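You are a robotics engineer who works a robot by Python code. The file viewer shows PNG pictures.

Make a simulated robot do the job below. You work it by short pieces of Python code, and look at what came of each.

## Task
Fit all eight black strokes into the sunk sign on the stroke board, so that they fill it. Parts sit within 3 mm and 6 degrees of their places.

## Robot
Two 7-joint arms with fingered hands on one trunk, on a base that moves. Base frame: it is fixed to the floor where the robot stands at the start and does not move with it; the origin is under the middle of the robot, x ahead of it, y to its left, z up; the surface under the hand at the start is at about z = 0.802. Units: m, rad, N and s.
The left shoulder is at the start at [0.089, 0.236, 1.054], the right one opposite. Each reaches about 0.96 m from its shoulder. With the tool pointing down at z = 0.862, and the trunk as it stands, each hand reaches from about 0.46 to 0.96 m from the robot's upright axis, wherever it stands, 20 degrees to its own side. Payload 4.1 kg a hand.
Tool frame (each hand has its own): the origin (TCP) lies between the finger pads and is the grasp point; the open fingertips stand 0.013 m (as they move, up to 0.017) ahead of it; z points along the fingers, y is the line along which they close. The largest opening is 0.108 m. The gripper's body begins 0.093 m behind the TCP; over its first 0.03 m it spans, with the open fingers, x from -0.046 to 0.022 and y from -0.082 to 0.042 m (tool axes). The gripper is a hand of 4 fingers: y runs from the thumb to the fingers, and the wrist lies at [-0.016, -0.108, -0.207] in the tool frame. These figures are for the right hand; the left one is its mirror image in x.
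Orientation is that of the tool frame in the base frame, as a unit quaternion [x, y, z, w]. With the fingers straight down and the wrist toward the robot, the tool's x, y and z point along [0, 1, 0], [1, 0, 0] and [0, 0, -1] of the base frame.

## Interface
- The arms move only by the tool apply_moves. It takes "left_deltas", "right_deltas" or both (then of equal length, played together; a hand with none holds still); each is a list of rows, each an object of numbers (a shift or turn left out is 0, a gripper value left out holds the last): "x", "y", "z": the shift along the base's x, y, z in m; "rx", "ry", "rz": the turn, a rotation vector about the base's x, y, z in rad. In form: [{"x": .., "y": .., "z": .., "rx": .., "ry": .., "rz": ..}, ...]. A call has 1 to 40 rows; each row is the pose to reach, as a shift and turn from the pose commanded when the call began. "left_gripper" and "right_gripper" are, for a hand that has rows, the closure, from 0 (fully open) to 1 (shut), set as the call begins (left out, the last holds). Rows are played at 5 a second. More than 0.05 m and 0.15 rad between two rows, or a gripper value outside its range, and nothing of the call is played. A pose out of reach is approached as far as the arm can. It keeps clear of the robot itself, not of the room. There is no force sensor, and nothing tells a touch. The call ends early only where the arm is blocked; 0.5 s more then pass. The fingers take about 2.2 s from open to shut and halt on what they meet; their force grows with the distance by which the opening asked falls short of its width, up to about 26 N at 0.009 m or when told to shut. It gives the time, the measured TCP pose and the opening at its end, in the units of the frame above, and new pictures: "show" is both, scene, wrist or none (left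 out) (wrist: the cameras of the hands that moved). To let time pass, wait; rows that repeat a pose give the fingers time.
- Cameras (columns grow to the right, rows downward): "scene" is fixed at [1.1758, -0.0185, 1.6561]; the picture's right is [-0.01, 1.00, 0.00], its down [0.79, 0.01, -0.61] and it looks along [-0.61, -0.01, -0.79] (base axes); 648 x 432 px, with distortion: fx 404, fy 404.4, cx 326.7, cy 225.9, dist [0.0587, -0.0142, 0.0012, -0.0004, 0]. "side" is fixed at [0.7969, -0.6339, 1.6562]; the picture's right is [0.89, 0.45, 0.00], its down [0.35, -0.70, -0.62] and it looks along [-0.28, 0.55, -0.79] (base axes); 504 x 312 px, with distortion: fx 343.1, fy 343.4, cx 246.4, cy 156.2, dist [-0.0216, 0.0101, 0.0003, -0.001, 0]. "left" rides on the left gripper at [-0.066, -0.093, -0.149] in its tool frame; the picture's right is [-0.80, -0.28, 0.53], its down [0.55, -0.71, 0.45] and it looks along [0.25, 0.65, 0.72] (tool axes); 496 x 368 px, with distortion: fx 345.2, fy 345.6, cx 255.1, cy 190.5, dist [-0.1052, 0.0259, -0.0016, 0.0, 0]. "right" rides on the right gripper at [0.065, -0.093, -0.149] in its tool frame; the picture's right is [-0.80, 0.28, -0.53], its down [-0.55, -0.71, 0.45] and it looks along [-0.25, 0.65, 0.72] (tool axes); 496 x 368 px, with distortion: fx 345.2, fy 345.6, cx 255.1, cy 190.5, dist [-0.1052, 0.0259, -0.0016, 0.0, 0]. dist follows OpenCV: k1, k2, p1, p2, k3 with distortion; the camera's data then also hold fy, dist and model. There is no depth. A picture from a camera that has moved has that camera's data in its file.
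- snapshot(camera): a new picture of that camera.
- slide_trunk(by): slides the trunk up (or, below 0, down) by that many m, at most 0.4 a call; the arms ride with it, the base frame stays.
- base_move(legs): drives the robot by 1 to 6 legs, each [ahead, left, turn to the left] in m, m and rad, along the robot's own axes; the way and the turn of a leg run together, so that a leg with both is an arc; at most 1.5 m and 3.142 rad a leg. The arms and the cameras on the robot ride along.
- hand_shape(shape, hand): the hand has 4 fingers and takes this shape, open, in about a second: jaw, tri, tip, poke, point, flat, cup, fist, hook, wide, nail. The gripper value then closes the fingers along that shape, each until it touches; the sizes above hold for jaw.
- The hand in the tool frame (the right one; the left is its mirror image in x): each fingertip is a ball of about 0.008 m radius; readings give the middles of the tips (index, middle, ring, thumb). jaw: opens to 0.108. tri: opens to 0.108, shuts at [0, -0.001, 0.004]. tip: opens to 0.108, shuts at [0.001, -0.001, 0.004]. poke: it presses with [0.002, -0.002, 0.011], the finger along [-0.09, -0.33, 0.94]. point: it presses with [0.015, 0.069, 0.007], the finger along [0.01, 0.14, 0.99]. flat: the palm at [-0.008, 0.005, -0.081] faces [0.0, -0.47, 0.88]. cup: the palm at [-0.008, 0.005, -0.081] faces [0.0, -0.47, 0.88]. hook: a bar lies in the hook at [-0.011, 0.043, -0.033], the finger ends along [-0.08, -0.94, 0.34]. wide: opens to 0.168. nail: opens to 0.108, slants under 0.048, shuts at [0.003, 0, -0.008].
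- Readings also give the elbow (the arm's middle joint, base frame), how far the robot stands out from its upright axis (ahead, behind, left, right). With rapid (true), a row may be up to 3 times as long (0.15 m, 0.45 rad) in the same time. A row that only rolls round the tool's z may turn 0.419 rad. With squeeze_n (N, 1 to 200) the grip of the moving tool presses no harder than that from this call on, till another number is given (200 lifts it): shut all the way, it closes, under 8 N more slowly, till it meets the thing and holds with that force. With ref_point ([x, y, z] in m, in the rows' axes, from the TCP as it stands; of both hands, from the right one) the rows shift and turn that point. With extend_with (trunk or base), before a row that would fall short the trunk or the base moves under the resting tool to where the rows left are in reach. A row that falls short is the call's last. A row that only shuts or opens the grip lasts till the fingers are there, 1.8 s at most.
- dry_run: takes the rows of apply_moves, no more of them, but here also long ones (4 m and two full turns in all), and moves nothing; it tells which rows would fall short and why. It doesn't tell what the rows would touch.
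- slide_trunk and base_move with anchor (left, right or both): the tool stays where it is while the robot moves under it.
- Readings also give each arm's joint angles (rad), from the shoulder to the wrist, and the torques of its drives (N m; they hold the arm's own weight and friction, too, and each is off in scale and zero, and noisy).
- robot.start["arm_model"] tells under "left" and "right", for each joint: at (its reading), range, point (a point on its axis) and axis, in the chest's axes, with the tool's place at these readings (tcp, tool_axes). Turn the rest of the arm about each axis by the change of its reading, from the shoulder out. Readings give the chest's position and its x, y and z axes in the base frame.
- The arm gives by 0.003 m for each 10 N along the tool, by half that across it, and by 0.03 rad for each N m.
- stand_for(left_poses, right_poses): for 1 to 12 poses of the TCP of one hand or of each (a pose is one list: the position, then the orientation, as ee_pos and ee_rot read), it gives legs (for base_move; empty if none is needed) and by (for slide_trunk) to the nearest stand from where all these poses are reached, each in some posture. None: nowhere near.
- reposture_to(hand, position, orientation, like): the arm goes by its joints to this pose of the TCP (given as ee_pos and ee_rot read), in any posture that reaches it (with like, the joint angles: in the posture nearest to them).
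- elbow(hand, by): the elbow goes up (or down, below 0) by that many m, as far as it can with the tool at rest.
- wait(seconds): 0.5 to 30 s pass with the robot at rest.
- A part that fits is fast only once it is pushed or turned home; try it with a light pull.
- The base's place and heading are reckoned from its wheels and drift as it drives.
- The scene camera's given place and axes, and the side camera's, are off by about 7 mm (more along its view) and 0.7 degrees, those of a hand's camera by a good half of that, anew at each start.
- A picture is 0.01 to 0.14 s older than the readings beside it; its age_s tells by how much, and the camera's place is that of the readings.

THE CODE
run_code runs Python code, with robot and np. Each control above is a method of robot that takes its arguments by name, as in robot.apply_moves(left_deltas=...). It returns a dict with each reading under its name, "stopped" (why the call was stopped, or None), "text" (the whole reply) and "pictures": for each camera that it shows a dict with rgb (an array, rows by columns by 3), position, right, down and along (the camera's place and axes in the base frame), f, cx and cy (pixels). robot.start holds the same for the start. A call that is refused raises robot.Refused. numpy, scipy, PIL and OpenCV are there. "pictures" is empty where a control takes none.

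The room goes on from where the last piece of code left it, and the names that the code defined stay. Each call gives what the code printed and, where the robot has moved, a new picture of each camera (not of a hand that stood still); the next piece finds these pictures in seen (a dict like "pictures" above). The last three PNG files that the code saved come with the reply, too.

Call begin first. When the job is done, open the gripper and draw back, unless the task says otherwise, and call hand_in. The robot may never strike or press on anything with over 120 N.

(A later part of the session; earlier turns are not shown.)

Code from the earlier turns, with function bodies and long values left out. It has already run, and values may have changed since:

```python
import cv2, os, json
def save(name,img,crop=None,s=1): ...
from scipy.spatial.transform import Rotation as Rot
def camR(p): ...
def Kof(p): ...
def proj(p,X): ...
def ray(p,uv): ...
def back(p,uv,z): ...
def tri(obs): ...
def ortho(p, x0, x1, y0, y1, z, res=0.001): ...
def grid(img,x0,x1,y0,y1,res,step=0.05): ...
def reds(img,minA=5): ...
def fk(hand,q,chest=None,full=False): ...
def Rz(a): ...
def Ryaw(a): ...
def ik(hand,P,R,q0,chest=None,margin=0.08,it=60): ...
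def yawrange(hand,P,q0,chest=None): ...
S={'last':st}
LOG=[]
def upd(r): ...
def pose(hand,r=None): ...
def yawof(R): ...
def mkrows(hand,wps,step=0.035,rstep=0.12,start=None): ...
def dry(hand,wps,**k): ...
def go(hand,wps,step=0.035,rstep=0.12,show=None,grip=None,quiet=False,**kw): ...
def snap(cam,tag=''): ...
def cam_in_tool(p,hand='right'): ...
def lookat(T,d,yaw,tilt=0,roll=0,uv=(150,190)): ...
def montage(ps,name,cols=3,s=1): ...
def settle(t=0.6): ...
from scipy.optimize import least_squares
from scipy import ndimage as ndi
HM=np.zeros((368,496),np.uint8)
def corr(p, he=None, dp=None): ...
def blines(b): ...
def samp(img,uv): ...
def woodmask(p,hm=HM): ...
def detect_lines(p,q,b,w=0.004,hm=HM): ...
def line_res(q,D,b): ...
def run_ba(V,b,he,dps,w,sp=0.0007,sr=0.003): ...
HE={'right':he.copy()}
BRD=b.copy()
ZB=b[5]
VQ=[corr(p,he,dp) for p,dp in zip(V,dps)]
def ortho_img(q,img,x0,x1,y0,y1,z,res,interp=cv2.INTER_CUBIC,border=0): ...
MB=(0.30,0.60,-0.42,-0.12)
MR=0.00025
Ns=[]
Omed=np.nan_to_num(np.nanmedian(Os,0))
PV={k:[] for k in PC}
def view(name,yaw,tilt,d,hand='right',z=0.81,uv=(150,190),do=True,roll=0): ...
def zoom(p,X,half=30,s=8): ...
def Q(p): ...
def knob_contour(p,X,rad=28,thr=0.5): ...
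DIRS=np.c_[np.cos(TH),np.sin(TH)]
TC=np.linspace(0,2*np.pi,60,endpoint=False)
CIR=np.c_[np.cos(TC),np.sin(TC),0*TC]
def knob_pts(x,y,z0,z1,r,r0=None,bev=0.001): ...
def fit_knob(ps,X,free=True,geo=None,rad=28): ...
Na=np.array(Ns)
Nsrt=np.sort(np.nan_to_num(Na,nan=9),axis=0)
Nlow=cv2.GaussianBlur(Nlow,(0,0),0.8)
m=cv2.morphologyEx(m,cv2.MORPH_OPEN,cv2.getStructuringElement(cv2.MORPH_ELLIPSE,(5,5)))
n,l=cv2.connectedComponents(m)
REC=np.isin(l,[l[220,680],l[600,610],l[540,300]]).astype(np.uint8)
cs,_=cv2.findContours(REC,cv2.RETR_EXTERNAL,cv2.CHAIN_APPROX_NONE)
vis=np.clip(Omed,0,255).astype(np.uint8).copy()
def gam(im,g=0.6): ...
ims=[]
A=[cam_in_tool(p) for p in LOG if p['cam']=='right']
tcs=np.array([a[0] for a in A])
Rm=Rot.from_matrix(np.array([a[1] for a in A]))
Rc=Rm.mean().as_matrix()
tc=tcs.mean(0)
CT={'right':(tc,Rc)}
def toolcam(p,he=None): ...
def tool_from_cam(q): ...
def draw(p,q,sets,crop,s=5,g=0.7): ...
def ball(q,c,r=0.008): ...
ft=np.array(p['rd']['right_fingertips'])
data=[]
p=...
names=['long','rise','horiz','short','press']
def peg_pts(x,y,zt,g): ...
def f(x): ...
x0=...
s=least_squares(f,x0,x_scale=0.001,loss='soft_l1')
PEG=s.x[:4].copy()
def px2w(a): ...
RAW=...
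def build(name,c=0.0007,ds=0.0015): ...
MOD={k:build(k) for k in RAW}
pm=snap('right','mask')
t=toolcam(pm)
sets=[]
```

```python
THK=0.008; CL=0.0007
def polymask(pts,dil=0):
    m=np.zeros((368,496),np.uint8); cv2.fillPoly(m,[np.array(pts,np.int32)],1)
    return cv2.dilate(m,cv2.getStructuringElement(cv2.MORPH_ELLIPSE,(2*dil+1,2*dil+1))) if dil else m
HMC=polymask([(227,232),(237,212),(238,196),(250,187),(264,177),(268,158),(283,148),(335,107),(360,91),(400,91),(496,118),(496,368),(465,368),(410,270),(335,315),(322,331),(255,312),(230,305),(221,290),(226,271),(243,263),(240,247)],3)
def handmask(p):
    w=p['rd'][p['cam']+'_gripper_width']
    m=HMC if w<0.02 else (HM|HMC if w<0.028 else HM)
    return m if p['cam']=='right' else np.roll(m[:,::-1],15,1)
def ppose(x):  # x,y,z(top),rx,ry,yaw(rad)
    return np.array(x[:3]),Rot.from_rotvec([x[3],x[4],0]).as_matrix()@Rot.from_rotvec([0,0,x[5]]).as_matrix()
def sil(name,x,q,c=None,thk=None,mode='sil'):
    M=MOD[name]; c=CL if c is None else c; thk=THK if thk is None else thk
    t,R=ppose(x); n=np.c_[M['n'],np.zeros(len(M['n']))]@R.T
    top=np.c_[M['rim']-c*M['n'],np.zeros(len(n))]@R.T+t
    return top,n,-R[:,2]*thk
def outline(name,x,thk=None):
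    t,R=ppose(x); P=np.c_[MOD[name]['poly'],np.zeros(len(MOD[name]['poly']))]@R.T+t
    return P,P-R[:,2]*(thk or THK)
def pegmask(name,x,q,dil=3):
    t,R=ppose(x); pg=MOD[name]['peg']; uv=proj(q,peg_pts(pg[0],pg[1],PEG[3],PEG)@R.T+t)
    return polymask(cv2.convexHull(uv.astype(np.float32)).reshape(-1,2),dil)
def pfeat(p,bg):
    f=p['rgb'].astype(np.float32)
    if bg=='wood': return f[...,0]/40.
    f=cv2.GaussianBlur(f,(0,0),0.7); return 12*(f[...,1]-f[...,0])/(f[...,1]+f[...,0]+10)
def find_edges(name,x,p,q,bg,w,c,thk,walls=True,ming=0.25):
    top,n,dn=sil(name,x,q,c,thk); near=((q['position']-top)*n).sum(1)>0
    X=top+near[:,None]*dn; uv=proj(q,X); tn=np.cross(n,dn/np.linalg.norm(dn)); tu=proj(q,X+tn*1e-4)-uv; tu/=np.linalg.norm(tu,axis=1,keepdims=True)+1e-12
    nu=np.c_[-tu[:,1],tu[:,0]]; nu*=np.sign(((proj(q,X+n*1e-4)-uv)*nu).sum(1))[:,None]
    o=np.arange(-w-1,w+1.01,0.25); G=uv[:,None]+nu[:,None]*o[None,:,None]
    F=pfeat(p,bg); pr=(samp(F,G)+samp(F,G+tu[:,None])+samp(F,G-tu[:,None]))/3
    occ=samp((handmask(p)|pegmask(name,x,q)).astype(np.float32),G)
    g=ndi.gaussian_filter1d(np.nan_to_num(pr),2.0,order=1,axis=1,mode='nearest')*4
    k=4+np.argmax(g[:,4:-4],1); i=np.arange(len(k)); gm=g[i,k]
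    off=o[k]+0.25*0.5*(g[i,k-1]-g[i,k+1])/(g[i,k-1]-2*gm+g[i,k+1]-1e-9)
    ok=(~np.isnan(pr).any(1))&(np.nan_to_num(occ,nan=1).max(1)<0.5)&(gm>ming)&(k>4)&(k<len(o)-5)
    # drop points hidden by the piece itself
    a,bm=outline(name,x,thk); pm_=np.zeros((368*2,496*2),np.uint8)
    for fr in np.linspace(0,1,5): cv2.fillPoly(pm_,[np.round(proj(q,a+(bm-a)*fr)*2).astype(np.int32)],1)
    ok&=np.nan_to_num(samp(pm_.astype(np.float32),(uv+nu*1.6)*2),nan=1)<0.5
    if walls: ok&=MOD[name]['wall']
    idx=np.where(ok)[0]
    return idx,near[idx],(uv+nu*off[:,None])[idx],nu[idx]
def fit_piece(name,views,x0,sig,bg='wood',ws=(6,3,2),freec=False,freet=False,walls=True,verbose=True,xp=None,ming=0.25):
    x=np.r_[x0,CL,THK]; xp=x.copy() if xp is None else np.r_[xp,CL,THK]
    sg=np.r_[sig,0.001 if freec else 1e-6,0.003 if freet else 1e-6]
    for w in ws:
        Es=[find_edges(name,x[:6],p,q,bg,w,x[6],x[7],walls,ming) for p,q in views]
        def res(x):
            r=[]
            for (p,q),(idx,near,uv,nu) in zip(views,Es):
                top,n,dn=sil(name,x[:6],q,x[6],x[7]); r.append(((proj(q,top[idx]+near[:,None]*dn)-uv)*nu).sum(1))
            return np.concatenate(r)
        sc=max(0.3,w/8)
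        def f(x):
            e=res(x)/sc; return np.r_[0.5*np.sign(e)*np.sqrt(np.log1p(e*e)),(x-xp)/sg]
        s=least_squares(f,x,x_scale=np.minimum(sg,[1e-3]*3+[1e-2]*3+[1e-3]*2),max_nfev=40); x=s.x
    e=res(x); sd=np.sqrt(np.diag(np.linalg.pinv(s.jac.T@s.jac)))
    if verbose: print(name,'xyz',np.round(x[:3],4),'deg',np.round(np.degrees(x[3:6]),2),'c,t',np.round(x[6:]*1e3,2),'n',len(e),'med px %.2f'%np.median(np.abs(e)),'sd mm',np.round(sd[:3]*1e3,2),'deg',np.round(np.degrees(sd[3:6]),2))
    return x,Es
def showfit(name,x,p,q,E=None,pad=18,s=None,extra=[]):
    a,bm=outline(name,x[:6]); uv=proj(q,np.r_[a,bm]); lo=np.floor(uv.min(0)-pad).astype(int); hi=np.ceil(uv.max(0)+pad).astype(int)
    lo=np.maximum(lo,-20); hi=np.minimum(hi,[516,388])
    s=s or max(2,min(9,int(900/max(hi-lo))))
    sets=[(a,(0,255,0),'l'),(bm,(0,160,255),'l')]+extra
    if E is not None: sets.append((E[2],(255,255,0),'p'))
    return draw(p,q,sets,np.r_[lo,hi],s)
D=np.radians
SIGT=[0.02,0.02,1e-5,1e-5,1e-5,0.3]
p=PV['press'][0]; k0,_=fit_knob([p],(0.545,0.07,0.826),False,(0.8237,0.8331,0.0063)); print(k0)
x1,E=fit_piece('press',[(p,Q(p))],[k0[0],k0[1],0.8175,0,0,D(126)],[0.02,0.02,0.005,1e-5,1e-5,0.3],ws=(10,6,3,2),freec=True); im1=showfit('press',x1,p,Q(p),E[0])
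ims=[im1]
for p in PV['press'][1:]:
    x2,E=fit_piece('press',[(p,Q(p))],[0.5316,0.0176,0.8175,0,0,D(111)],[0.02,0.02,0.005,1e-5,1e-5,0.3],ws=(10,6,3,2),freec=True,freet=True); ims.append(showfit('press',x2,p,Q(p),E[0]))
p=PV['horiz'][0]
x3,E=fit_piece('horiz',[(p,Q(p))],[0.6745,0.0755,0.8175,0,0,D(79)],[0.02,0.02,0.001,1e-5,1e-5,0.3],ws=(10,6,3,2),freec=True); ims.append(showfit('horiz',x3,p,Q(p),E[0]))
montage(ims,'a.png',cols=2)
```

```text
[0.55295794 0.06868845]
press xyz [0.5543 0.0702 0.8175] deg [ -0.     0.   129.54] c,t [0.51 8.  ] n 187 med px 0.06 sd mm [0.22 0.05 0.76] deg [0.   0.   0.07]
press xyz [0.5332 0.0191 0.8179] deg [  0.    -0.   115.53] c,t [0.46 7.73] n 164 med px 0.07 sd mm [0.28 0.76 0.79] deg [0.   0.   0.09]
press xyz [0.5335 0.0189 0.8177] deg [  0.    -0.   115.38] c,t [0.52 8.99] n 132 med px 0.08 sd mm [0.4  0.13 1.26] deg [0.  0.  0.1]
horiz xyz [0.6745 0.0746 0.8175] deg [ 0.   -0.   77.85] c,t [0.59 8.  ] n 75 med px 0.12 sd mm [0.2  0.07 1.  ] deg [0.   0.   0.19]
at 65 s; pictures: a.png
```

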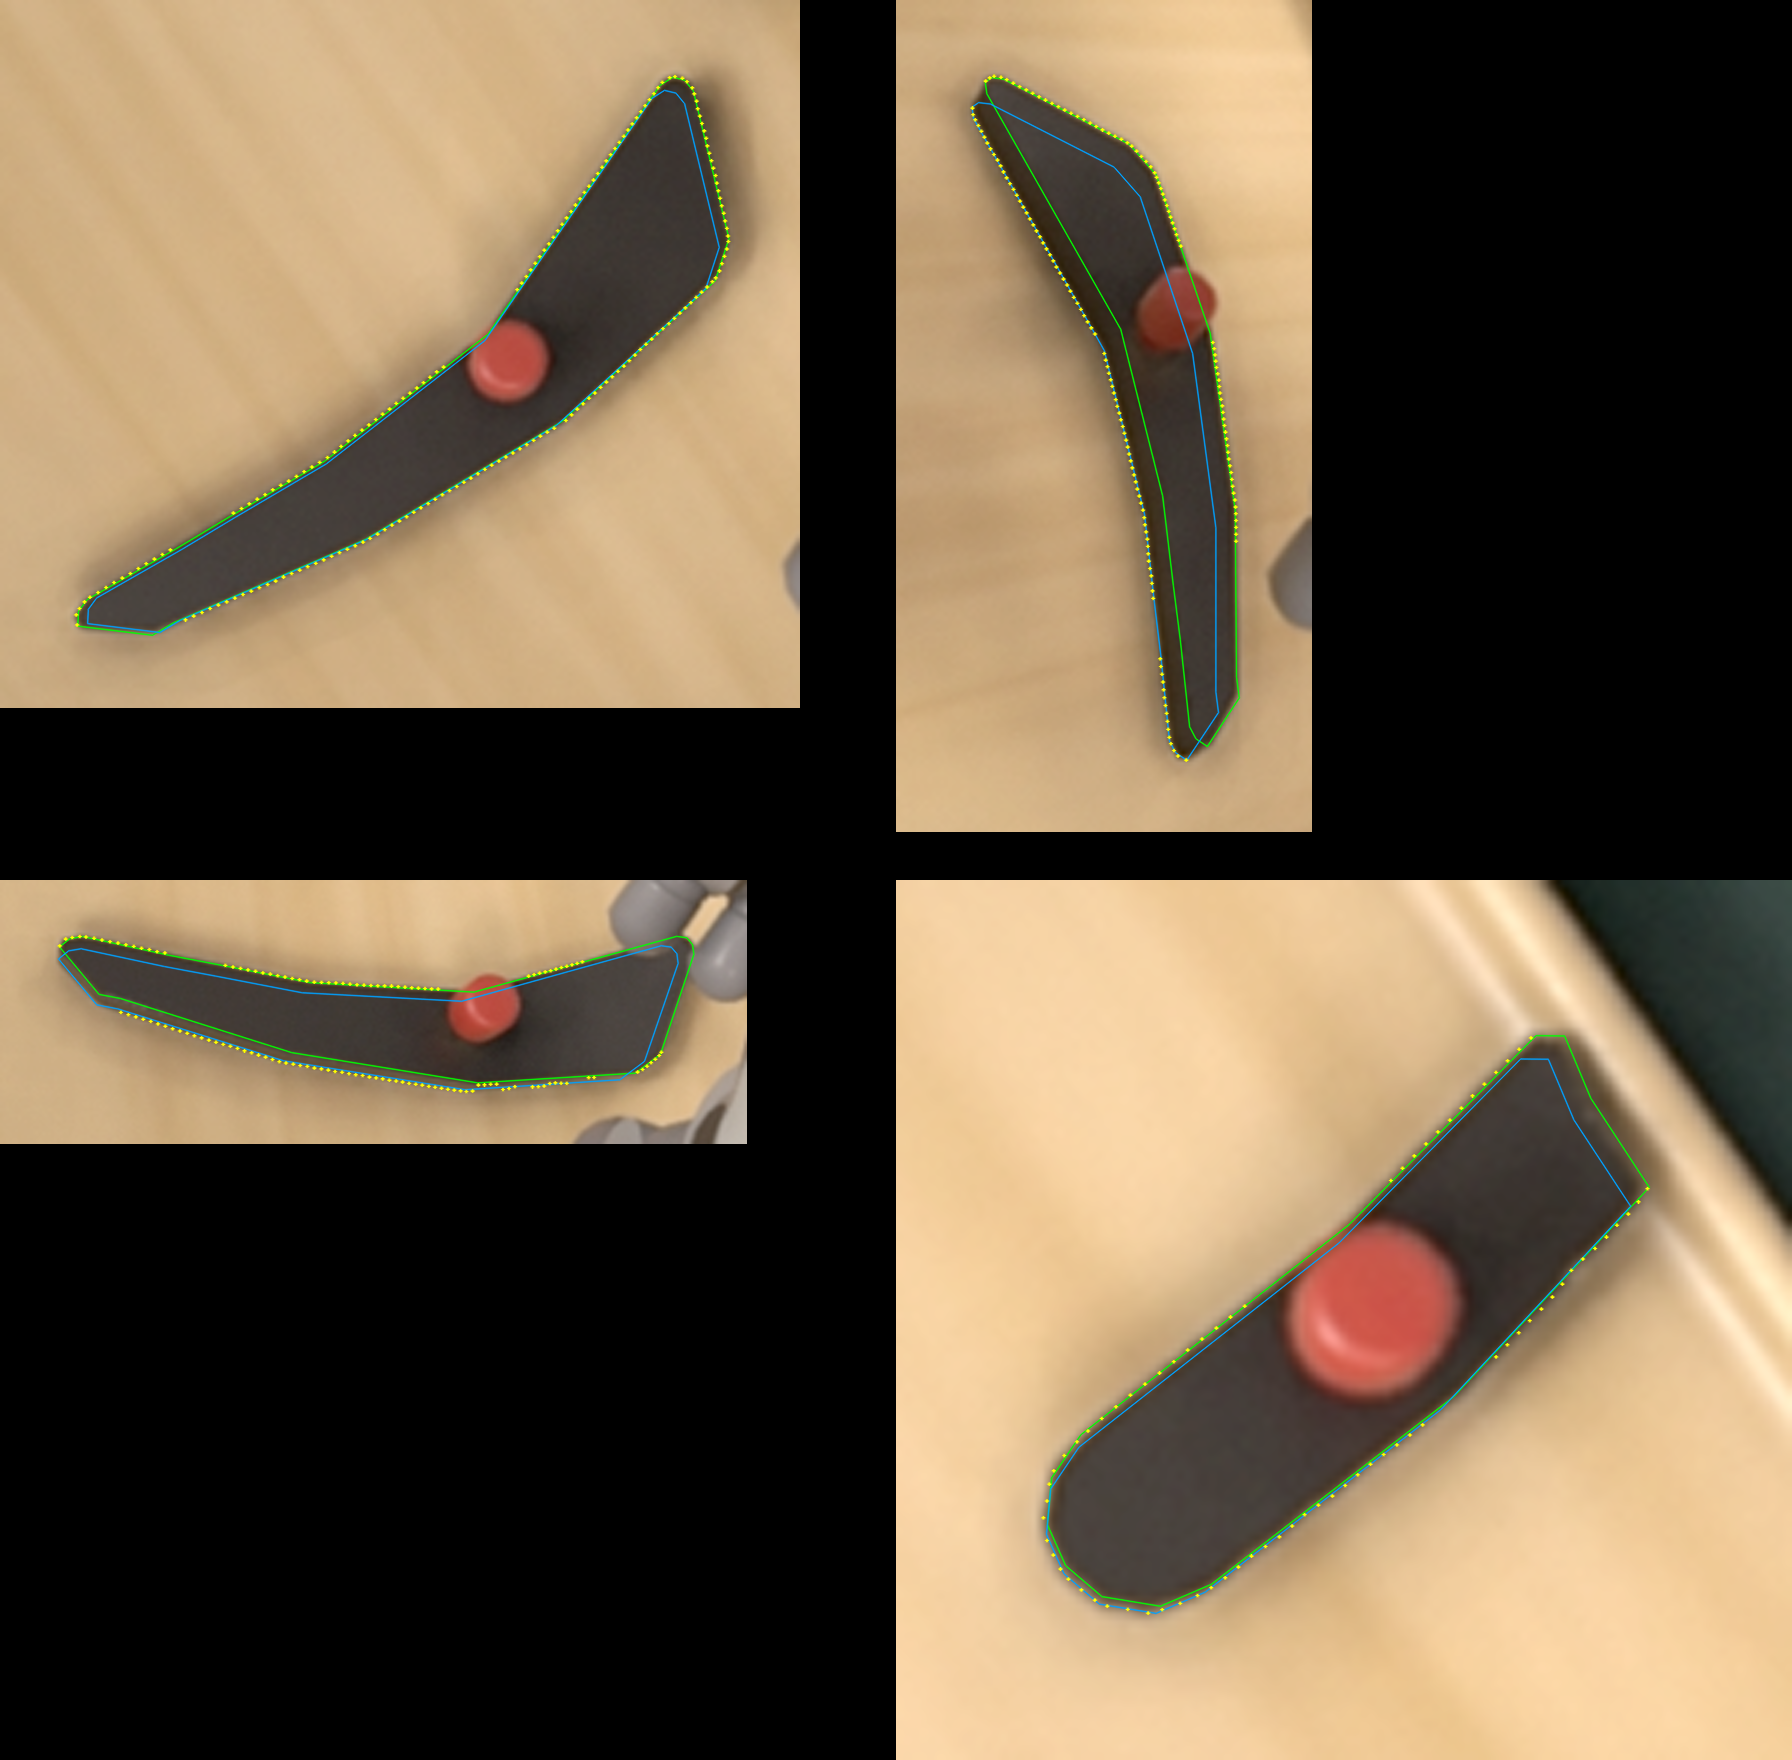

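```python
CL=0.0005
MOD={k:build(k,CL) for k in RAW}
def setpeg(name,x,kxy):
    t,R=ppose(x); MOD[name]['peg']=(R.T@np.r_[np.array(kxy)-t[:2],0])[:2]; print(name,'peg',np.round(MOD[name]['peg']*1e3,1))
setpeg('press',x1,k0)
ZT_MAT=0.8110; ZT_TRAY=0.8177
PEGH=PEG[3]
def drytxt(hand,wps,**k): return dry(hand,wps,**k)['text'].split('\n'+hand+' fingertips')[0]
for yp in (-78,-60):
    print(yp,drytxt('right',[((0.532,0.018,0.90),Ryaw(yp)),((0.532,0.018,0.832),None),((0.532,0.018,0.90),None),((0.45,-0.2,0.90),Ryaw(yp-60)),((0.40,-0.325,0.90),Ryaw(yp-115)),((0.40,-0.325,0.835),None)]))
q=np.array(S['last']['right_joint angles'])
for P,y in [((0.532,0.018,0.85),-78),((0.45,-0.2,0.9),-138),((0.40,-0.325,0.85),-170),((0.40,-0.325,0.835),-193)]:
    q,ok=ik('right',np.array(P),Ryaw(y),q); print(ok,np.round(q,2),np.round(fk('right',q,full=True)[2][[3,5]],2).tolist())
```

```text
press peg [-0.3  2. ]
-78 every row is in reach
-60 every row is in reach
True [ 2.26  0.21 -2.24  1.47 -0.97  1.35 -0.58] [[0.39, -0.11, 1.28], [0.49, 0.12, 1.06]]
True [ 2.3   0.76 -2.48  1.85 -0.71  1.41 -0.01] [[0.36, -0.31, 1.33], [0.52, -0.12, 1.11]]
True [ 2.08  1.22 -2.47  1.93 -0.86  1.42  0.36] [[0.32, -0.48, 1.26], [0.5, -0.29, 1.06]]
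True [ 2.03  1.3  -2.49  1.9  -0.73  1.32  0.57] [[0.3, -0.51, 1.24], [0.51, -0.33, 1.04]]
at 65 s; pictures: scene, side
```

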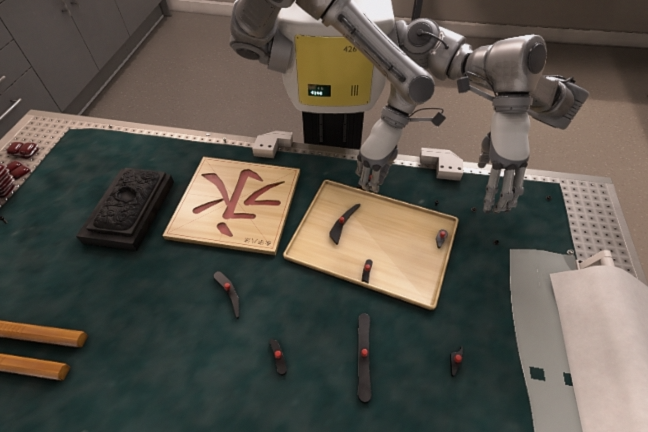

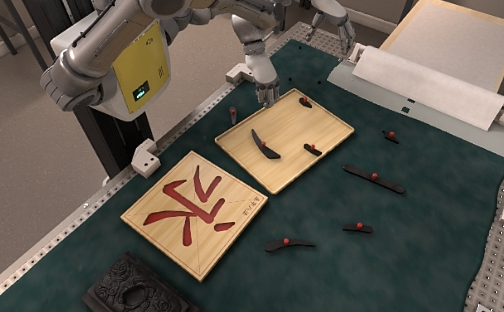

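```python
GP=np.array([-0.0006,0.0022,0.004])   # peg-head centre in the right tool frame when held
def gp(hand): return GP*[1 if hand=='right' else -1,1,1]
def rel(hand,d=(0,0,0),rv=(0,0,0),n=None,step=0.01,grip=None,hold=0,**kw):
    d=np.array(d,float); rv=np.array(rv,float)
    n=n or max(1,int(np.ceil(max(np.linalg.norm(d)/step,np.linalg.norm(rv)/0.08))))
    rows=[dict(zip(('x','y','z','rx','ry','rz'),map(float,np.r_[d,rv]*min(i,n)/n))) for i in range(1,n+1+hold)]
    a={hand+'_deltas':rows}
    if grip is not None: a[hand+'_gripper']=grip
    r=upd(robot.apply_moves(**a,**kw))
    if r['stopped']: print('STOPPED',r['stopped'])
    return r
def pegxy(name,x):
    t,R=ppose(x); return (t+R@np.r_[MOD[name]['peg'],0])[:2]
def grasp_pose(hand,kxy,ztop,yaw):
    R=Ryaw(yaw); return np.r_[kxy,ztop+PEGH-0.005]-R@gp(hand),R
CUR={'press':x2[:6].copy()}
Pg,Rg=grasp_pose('right',pegxy('press',CUR['press']),ZT_TRAY,-78); print(Pg)
go('right',[(Pg+[0,0,0.07],Rg),(Pg+[0,0,0.035],None)],grip=0.7,step=0.025); settle()
p=snap('right','pre'); q=Q(p)
x,E=fit_piece('press',[(p,q)],np.r_[CUR['press'][:2],ZT_TRAY,0,0,CUR['press'][5]],[0.02,0.02,0.0005,1e-5,1e-5,0.3])
print(pegxy('press',x),fit_knob([p],(*pegxy('press',x),0.826),False,(0.8237,0.8331,0.0063)))
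save('a.png',showfit('press',x,p,q,E[0]))
```

```text
[0.53188869 0.02010695 0.83231007]
go right at [0.5338 0.0198 0.8652] yaw -77.9 err mm [-1.9  0.3  2.1] deg [-0.35  0.08 -0.06] w 0.0313 stopped None
press xyz [0.5334 0.0175 0.8174] deg [  0.     0.   115.51] c,t [0.5 8. ] n 117 med px 0.09 sd mm [0.14 0.27 0.4 ] deg [0.   0.   0.12]
[0.5316695  0.01636642] (array([0.53135389, 0.01615033]), np.float64(0.3498260432390792))
at 68 s; pictures: scene, right, side, a.png
```

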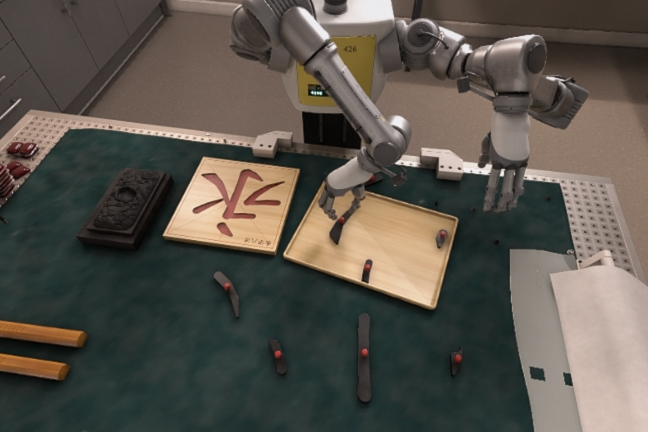

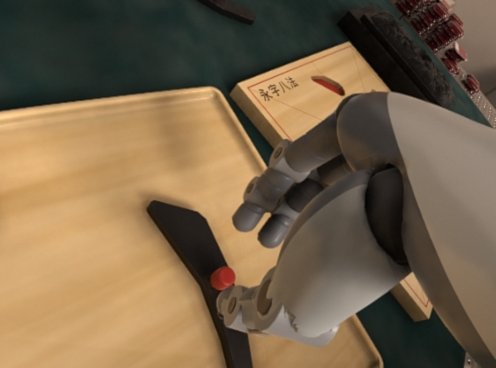

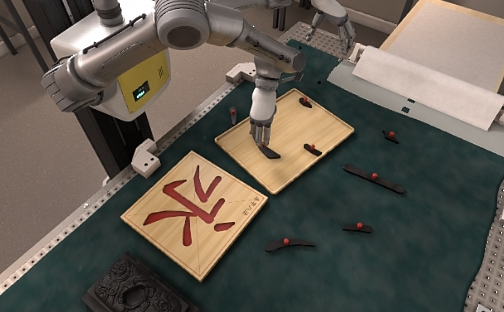

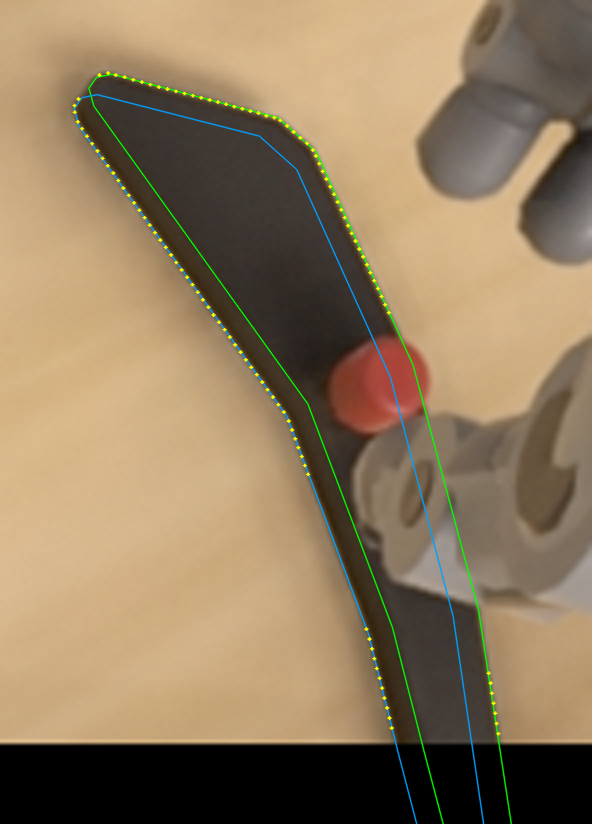

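```python
def tool_est(p):
    # tool pose from the picture's camera pose (corrected)
    return tool_from_cam(Q(p))
def delta_to(hand,p,Pt,Rt,mix=True):
    P,R=tool_est(p)
    return Pt-P,Rot.from_matrix(Rt@R.T).as_rotvec()
Pg,Rg=grasp_pose('right',pegxy('press',x),x[2],-78)
d,rv=delta_to('right',p,Pg,Rg); print(np.round(d*1e3,1),np.round(np.degrees(rv),2))
rel('right',d*[1,1,0]+[0,0,-0.01],rv); rel('right',[0,0,d[2]+0.01],step=0.008); settle()
p=snap('right','pre2'); q=Q(p)
x,E=fit_piece('press',[(p,q)],np.r_[x[:2],ZT_TRAY,0,0,x[5]],[0.02,0.02,0.0005,1e-5,1e-5,0.3])
Pg,Rg=grasp_pose('right',pegxy('press',x),x[2],-78)
d,rv=delta_to('right',p,Pg,Rg); print(np.round(d*1e3,1),np.round(np.degrees(rv),2),S['last']['right_ee_pos'])
save('a.png',showfit('press',x,p,q,E[0],pad=30))
```

```text
[ -2.6   0.3 -33.2] [-0.43  0.02 -0.18]
press xyz [0.5318 0.0187 0.8176] deg [  0.     0.   115.43] c,t [0.5 8. ] n 86 med px 0.06 sd mm [0.16 0.35 0.43] deg [0.   0.   0.13]
[ 1.2 -1.  -0.5] [ 0.12 -0.13 -0.15] [0.5303, 0.0202, 0.8327]
at 70 s; pictures: scene, right, side, a.png
```

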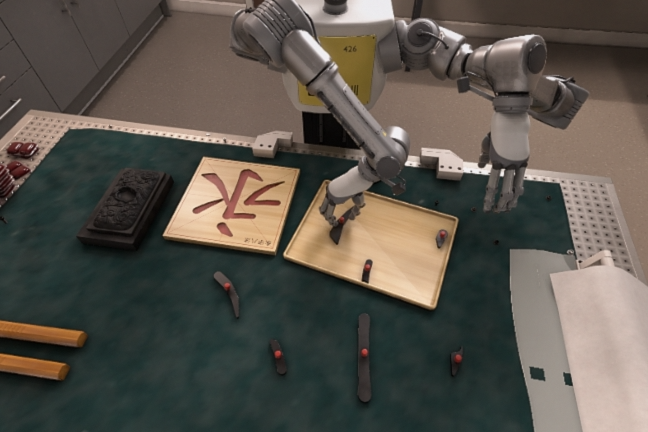

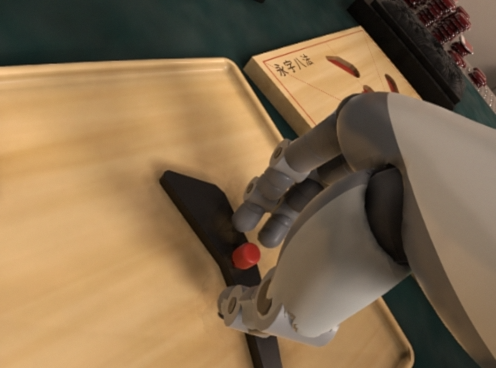

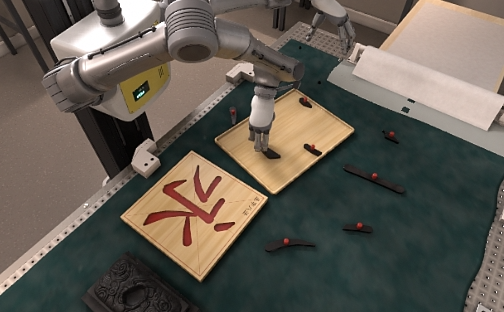

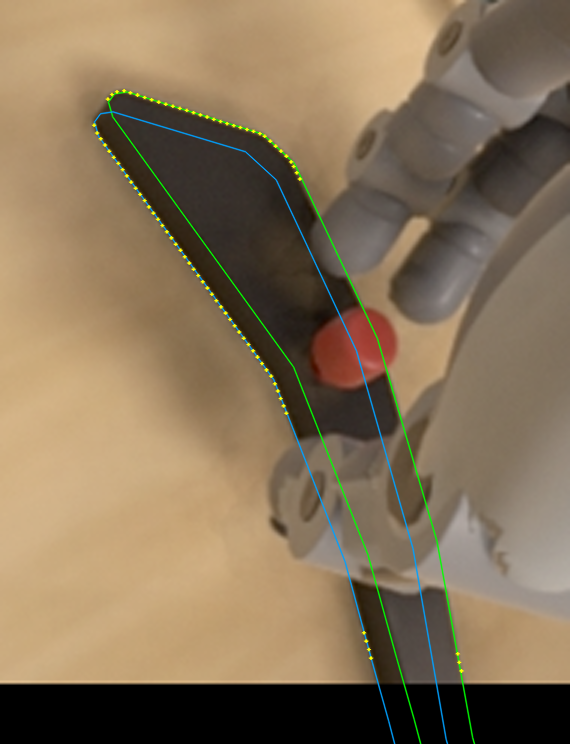

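```python
rel('right',d*0.8,rv*0)
r=rel('right',grip=1.0,squeeze_n=8); settle(1.0)
print(S['last']['right_fingertips'],S['last']['right_gripper_width'])
p=snap('right','closed'); q=Q(p)
xc,E=fit_piece('press',[(p,q)],x[:6],[0.005,0.005,0.001,0.03,0.03,0.1])
def inhand(x,q):
    P,R=tool_from_cam(q); t,Rp=ppose(x); return R.T@(t-P),R.T@Rp
def pegtool(name,ih): return ih[0]+ih[1]@np.r_[MOD[name]['peg'],PEGH-0.005]
print(pegtool('press',inhand(xc,q)))
save('a.png',showfit('press',xc,p,q,E[0],pad=30))
```

```text
[[0.0103, 0.0108, 0.0038], [-0.01, 0.0042, 0.0026], [-0.027, -0.0064, -0.0694], [0.0007, -0.0091, 0.0012]] 0.0046
press xyz [0.5362 0.0207 0.8174] deg [  2.57   0.35 113.64] c,t [0.5 8. ] n 112 med px 0.06 sd mm [0.37 0.37 0.44] deg [0.49 0.89 0.49]
[0.00301615 0.00283541 0.00284838]
at 73 s; pictures: scene, right, side, a.png
```

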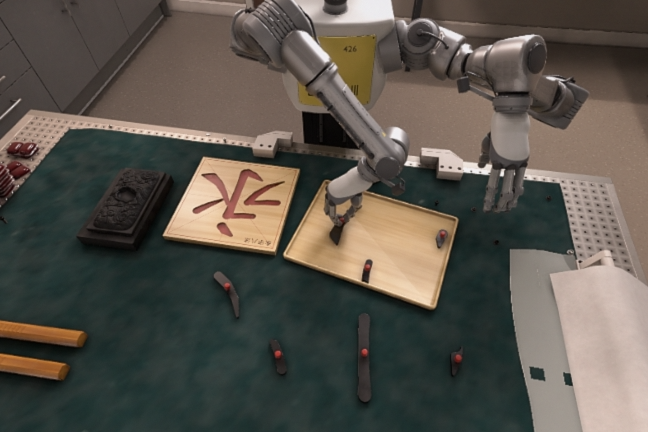

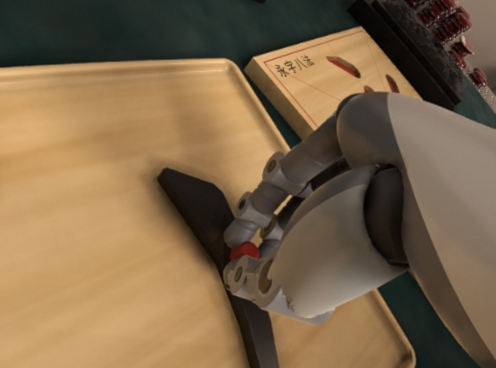

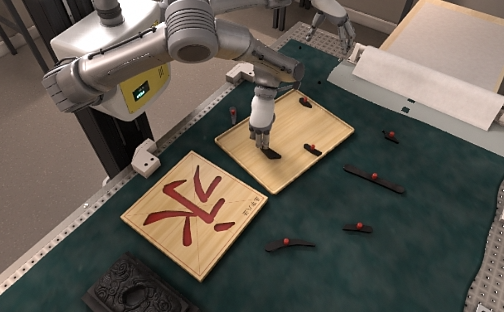

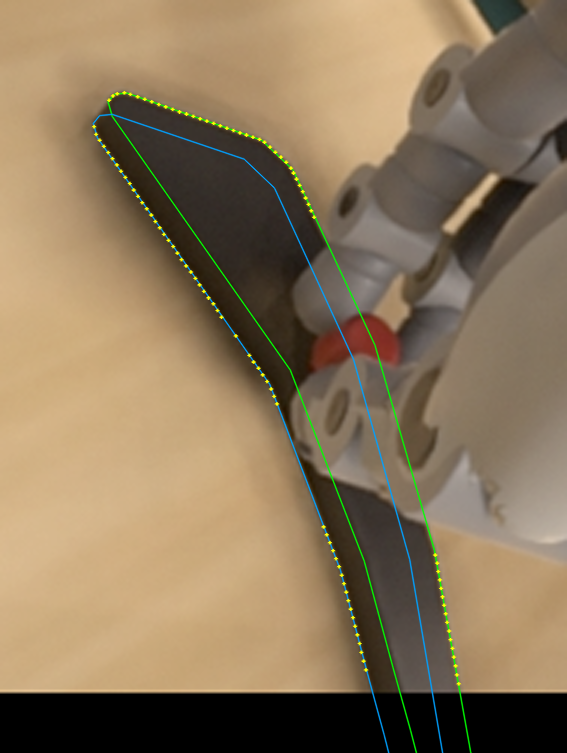

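```python
HMC=polymask([(222,236),(232,218),(236,200),(246,190),(262,177),(266,158),(283,148),(335,107),(360,91),(400,91),(496,118),(496,368),(465,368),(410,270),(335,315),(320,327),(255,308),(229,296),(221,282),(222,266),(228,258),(228,246)],3)
def x_from_inhand(ih,q):
    P,R=tool_from_cam(q); t=P+R@ih[0]; Rp=R@ih[1]
    z=Rp[:,2]; ax=np.cross([0,0,1],z); ang=np.arctan2(np.linalg.norm(ax),z[2]); rv=ax/(np.linalg.norm(ax)+1e-12)*ang
    Ry=Rot.from_rotvec(rv).as_matrix().T@Rp
    return np.r_[t,rv[:2],np.arctan2(Ry[1,0],Ry[0,0])]
IH=inhand(xc,q)
rel('right',[0,0,0.03],step=0.006); settle(1.0)
print(S['last']['right_fingertips'],S['last']['right_gripper_width'])
p=snap('right','lift'); q=Q(p)
x0=x_from_inhand(IH,q); print(np.round(x0[:3],4),np.round(np.degrees(x0[3:]),2))
xl,E=fit_piece('press',[(p,q)],x0,[0.005,0.005,0.002,0.08,0.08,0.1])
print(pegtool('press',inhand(xl,q)))
save('a.png',showfit('press',xl,p,q,E[0],pad=30))
```

```text
[[0.0103, 0.0108, 0.0038], [-0.0102, 0.0046, 0.0025], [-0.026, -0.0047, -0.0716], [0.001, -0.0097, 0.0026]] 0.0032
[0.5362 0.0196 0.8493] [  2.57   0.42 113.74]
press xyz [0.5364 0.0195 0.8488] deg [  4.85   0.81 114.49] c,t [0.5 8. ] n 116 med px 0.06 sd mm [0.39 0.37 0.47] deg [0.5  0.91 0.52]
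[0.00323862 0.00342426 0.00337891]
at 75 s; pictures: scene, right, side, a.png
```

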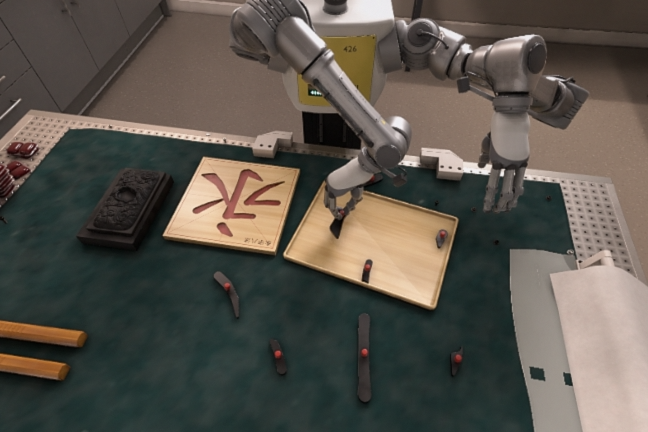

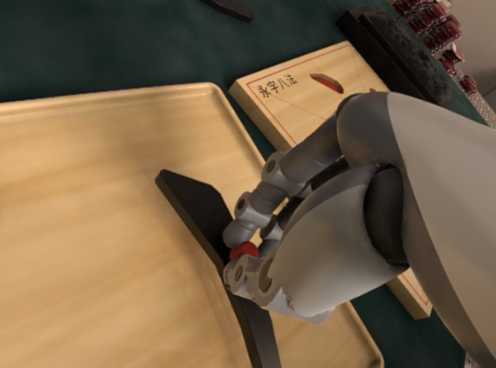

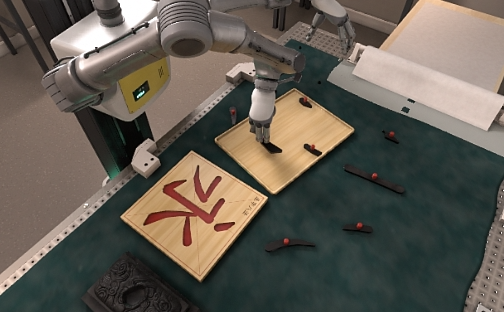

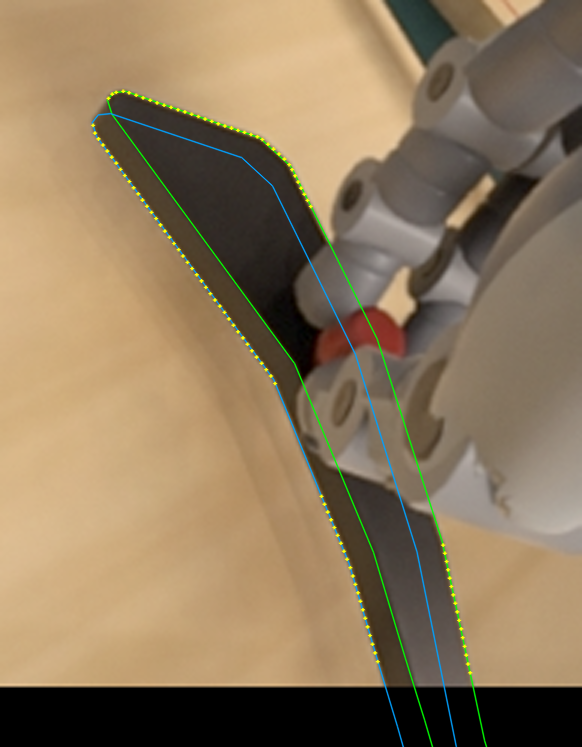

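```python
IH=inhand(xl,q)
# whole-board mosaic
BB2=(0.27,0.64,-0.45,-0.085); BR=0.0005
Os2=[]
for qq in VQ:
    o=ortho_img(qq,qq['rgb'].astype(np.float32),*BB2,ZB,BR)
    vm=np.ones((368,496),np.float32); vm[HM>0]=0; vm[:2]=0; vm[-2:]=0; vm[:,:2]=0; vm[:,-2:]=0
    o[ortho_img(qq,vm,*BB2,ZB,BR,cv2.INTER_LINEAR)<0.99]=np.nan; Os2.append(o)
MOS=np.nan_to_num(np.nanmedian(Os2,0))
def edge_pts(p,q,X,N,w,F,ming):
    uv=proj(q,X); tn=np.cross(N,[0,0,1.]); tu=proj(q,X+tn*1e-4)-uv; tu/=np.linalg.norm(tu,axis=1,keepdims=True)+1e-12
    nu=np.c_[-tu[:,1],tu[:,0]]; nu*=np.sign(((proj(q,X+N*1e-4)-uv)*nu).sum(1))[:,None]
    o=np.arange(-w-1,w+1.01,0.25); G=uv[:,None]+nu[:,None]*o[None,:,None]
    pr=samp(F,G); g=ndi.gaussian_filter1d(np.nan_to_num(pr),2.0,order=1,axis=1,mode='nearest')*4
    k=4+np.argmax(g[:,4:-4],1); i=np.arange(len(k)); gm=g[i,k]
    off=o[k]+0.25*0.5*(g[i,k-1]-g[i,k+1])/(g[i,k-1]-2*gm+g[i,k+1]-1e-9)
    ok=(~np.isnan(pr).any(1))&(gm>ming)&(k>4)&(k<len(o)-5)
    return ok,uv+nu*off[:,None],nu
RIM=np.concatenate([(M['rim']+M['cen'])[M['wall']] for M in MOD.values()]); RIMN=np.concatenate([M['n'][M['wall']] for M in MOD.values()])
RIM=np.c_[RIM,np.full(len(RIM),ZB)]; RIMN=np.c_[RIMN,np.zeros(len(RIMN))]
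pegs=np.array([(0.7207,-0.25,0.822),(0.8804,-0.1213,0.822),(0.6745,0.0755,0.8285),(0.3752,0.1073,0.822)])
FIX={}
ims=[]
for cam in ('scene','side'):
    pf=snap(cam,'cal'); h=np.zeros(6); F=pf['rgb'][...,1].astype(np.float32)
    def cen_of(X,q):
        u,v=np.round(proj(q,X)).astype(int); im=pf['rgb'][v-7:v+8,u-7:u+8].astype(float); wv=np.clip(im[...,0]-1.45*im[...,1],0,None); yy,xx=np.mgrid[-7:8,-7:8]
        return np.array([u+(wv*xx).sum()/wv.sum(),v+(wv*yy).sum()/wv.sum()])
    for it,w in enumerate((0,3,2,1.5)):
        qq=corr(pf,h); pc=np.array([cen_of(X,qq) for X in pegs])
        sel=((qq['position']-RIM)*RIMN).sum(1)>0.0   # occluding rim edges
        if w: ok,uv,nu=edge_pts(pf,qq,RIM[sel],RIMN[sel],w,F,8)
        def f(h):
            qq=corr(pf,h); r=[(proj(qq,pegs)-pc).ravel()/0.3,h/np.r_[[0.007]*3,[0.012]*3]]
            if w: e=((proj(qq,RIM[sel])-uv)*nu).sum(1)[ok]/0.2; r.append(0.4*np.sign(e)*np.sqrt(np.log1p(e*e)))
            return np.concatenate(r)
        s=least_squares(f,h,x_scale=0.001); h=s.x
    qq=corr(pf,h); HE[cam]=h; print(cam,np.round(h*1e3,1),np.round(proj(qq,pegs)-pc,2).tolist(),ok.sum(),np.median(np.abs(((proj(qq,RIM[sel])-uv)*nu).sum(1)[ok])),np.round(np.sqrt(np.diag(np.linalg.inv(s.jac.T@s.jac)))*1e3,1))
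    FIX[cam]=pf
    uvr=proj(qq,RIM); ims.append(draw(pf,qq,[(RIM,(0,255,0),'p')],np.r_[uvr.min(0)-8,uvr.max(0)+8].astype(int),7))
montage(ims,'a.png',cols=2)
_hm=handmask; _pm=pegmask
def handmask(p):
    if p['cam'] in('scene','side'): return p.get('mask',np.zeros(p['rgb'].shape[:2],np.uint8))
    return _hm(p)
ims=[]
for cam in FIX:
    a,bm=outline('press',xl); uvr=proj(Q(FIX[cam]),a); ims.append(draw(FIX[cam],Q(FIX[cam]),[(a,(0,255,0),'l'),(bm,(0,160,255),'l')],np.r_[uvr.min(0)-12,uvr.max(0)+12].astype(int),12))
montage(ims,'b.png',cols=2)
```

```text
scene [-3.3  5.2  2.2 -3.7  7.5  5.1] [[0.01, -0.18], [-0.03, 0.91], [-0.08, 0.12], [-0.46, -0.8]] 551 0.09987343057289402 [2.1 2.5 1.4 2.3 2.  1. ]
side [-4.3 -2.6  3.  -0.4  7.8 -0.6] [[-0.01, 0.21], [0.28, 0.54], [-0.1, -0.21], [-0.24, -0.15]] 524 0.09953046215294412 [2.6 2.7 1.  2.7 2.5 1.2]
at 75 s; pictures: a.png, b.png
```

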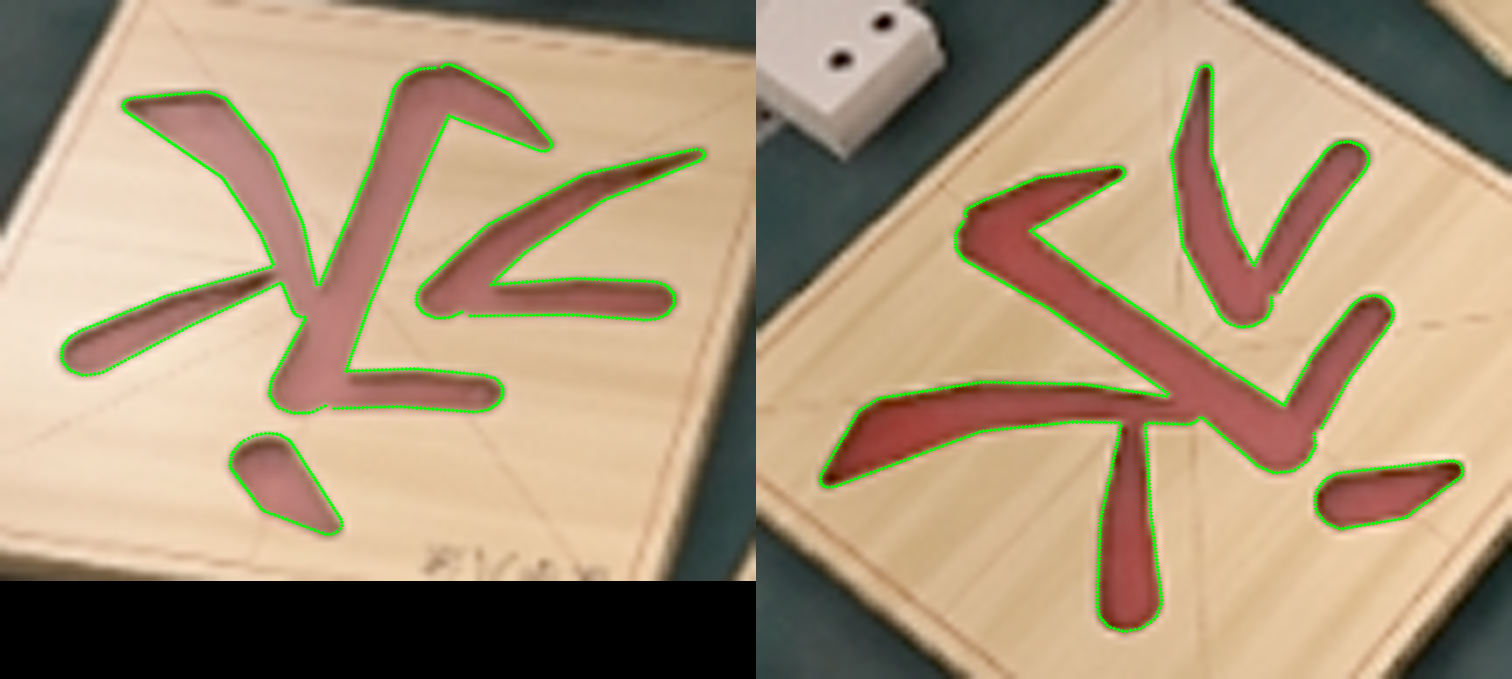

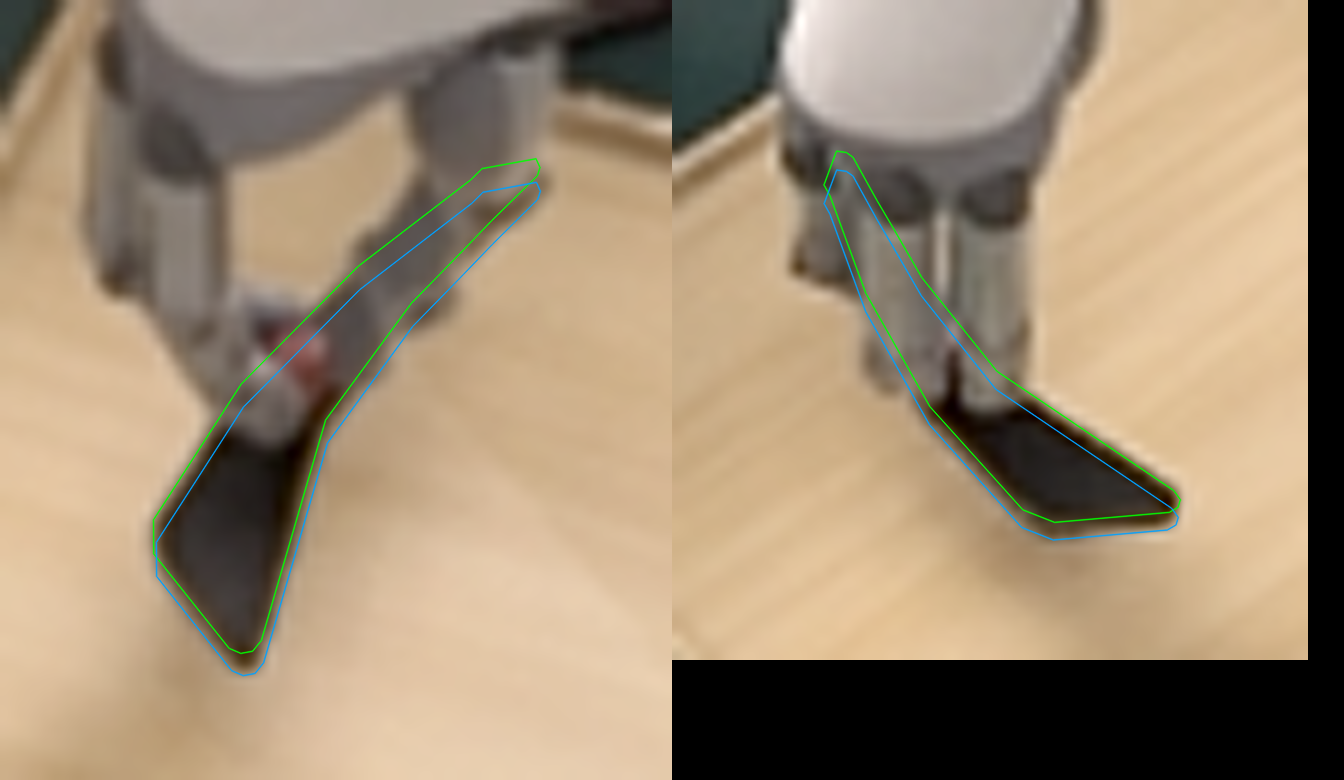

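```python
DEPTH=0.006
def hand_for(name,ih,h):
    # tool pose that puts the stroke level over its slot, underside h above the board's top
    t=np.r_[MOD[name]['cen'],ZB+THK+h]; R=ih[1].T
    return t-R@ih[0],R
Pt,Rt=hand_for('press',IH,0.025); print(Pt,yawof(Rt),Rt[:,2])
P,R=pose('right')
wps=[(P+[0,0,0.05],None),((0.47,-0.17,0.91),Ryaw(-135)),(Pt+[0,0,0.03],Rt),(Pt,None)]
print(drytxt('right',wps))
go('right',wps,step=0.02,rstep=0.08); settle(1.0)
print(S['last']['right_fingertips'],S['last']['right_joint angles'])
def loc_board(p,verbose=True):
    # refine the picture's camera pose on the board's printed lines
    dp=np.zeros(6); h=HE[p['cam']]; hm=handmask(p)
    for w in (0.004,0.002):
        Dl=detect_lines(p,corr(p,h,dp),BRD,w,hm)
        def f(dp):
            e=line_res(corr(p,h,dp),Dl,BRD)/0.0002
            return np.r_[np.sign(e)*np.sqrt(np.log1p(e*e)),dp/np.r_[[0.001]*3,[0.002]*3]]
        s=least_squares(f,dp,x_scale=0.001); dp=s.x
    p['dp']=dp
    if verbose: print('board fix',np.round(dp*1e3,1),'n',len(Dl),np.bincount(Dl[:,0].astype(int),minlength=8),'med mm %.2f'%(1e3*np.median(np.abs(line_res(Q(p),Dl,BRD)))),'sd',np.round(np.sqrt(np.diag(np.linalg.inv(s.jac.T@s.jac)))*1e3,2))
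    return Q(p)
p=snap('right','hover'); q=loc_board(p)
x0=x_from_inhand(IH,q); print(np.round(x0[:3],4),np.round(np.degrees(x0[3:]),2))
xl,E=fit_piece('press',[(p,q)],x0,[0.005,0.005,0.001,0.05,0.05,0.1],ws=(4,2,2))
def rimset(name): return (np.c_[MOD[name]['rimpoly']+MOD[name]['cen'],np.full(len(MOD[name]['rimpoly']),ZB)],(255,0,255),'l')
save('a.png',showfit('press',xl,p,q,E[0],pad=40,extra=[rimset('press')]))
```

```text
[ 0.40369062 -0.32102788  0.86638694] 167.6349756805716 [-0.084628    0.02400828 -0.99612334]
every row is in reach
go right at [ 0.404  -0.3212  0.8674] yaw 167.7 err mm [-0.3  0.2 -1. ] deg [ 0.11  0.02 -0.11] w 0.0032 stopped None
[[0.0103, 0.0108, 0.0038], [-0.0102, 0.0046, 0.0025], [-0.026, -0.0047, -0.0716], [0.0014, -0.0097, 0.003]] [1.871, 1.368, -2.183, 1.847, -0.747, 1.559, 0.667]
board fix [ 0.   0.7 -1.1 -0.3  0.1 -1.2] n 97 [ 0 29 14 14  6 18  0 16] med mm 0.02 sd [0.06 0.05 0.15 0.69 1.06 0.44]
[ 0.4014 -0.3248  0.8544] [-0.18  0.03  0.09]
press xyz [ 0.4012 -0.3243  0.8538] deg [1.43 0.85 0.3 ] c,t [0.5 8. ] n 108 med px 0.09 sd mm [0.47 0.38 0.47] deg [0.95 0.62 0.59]
at 84 s; pictures: scene, right, side, a.png
```

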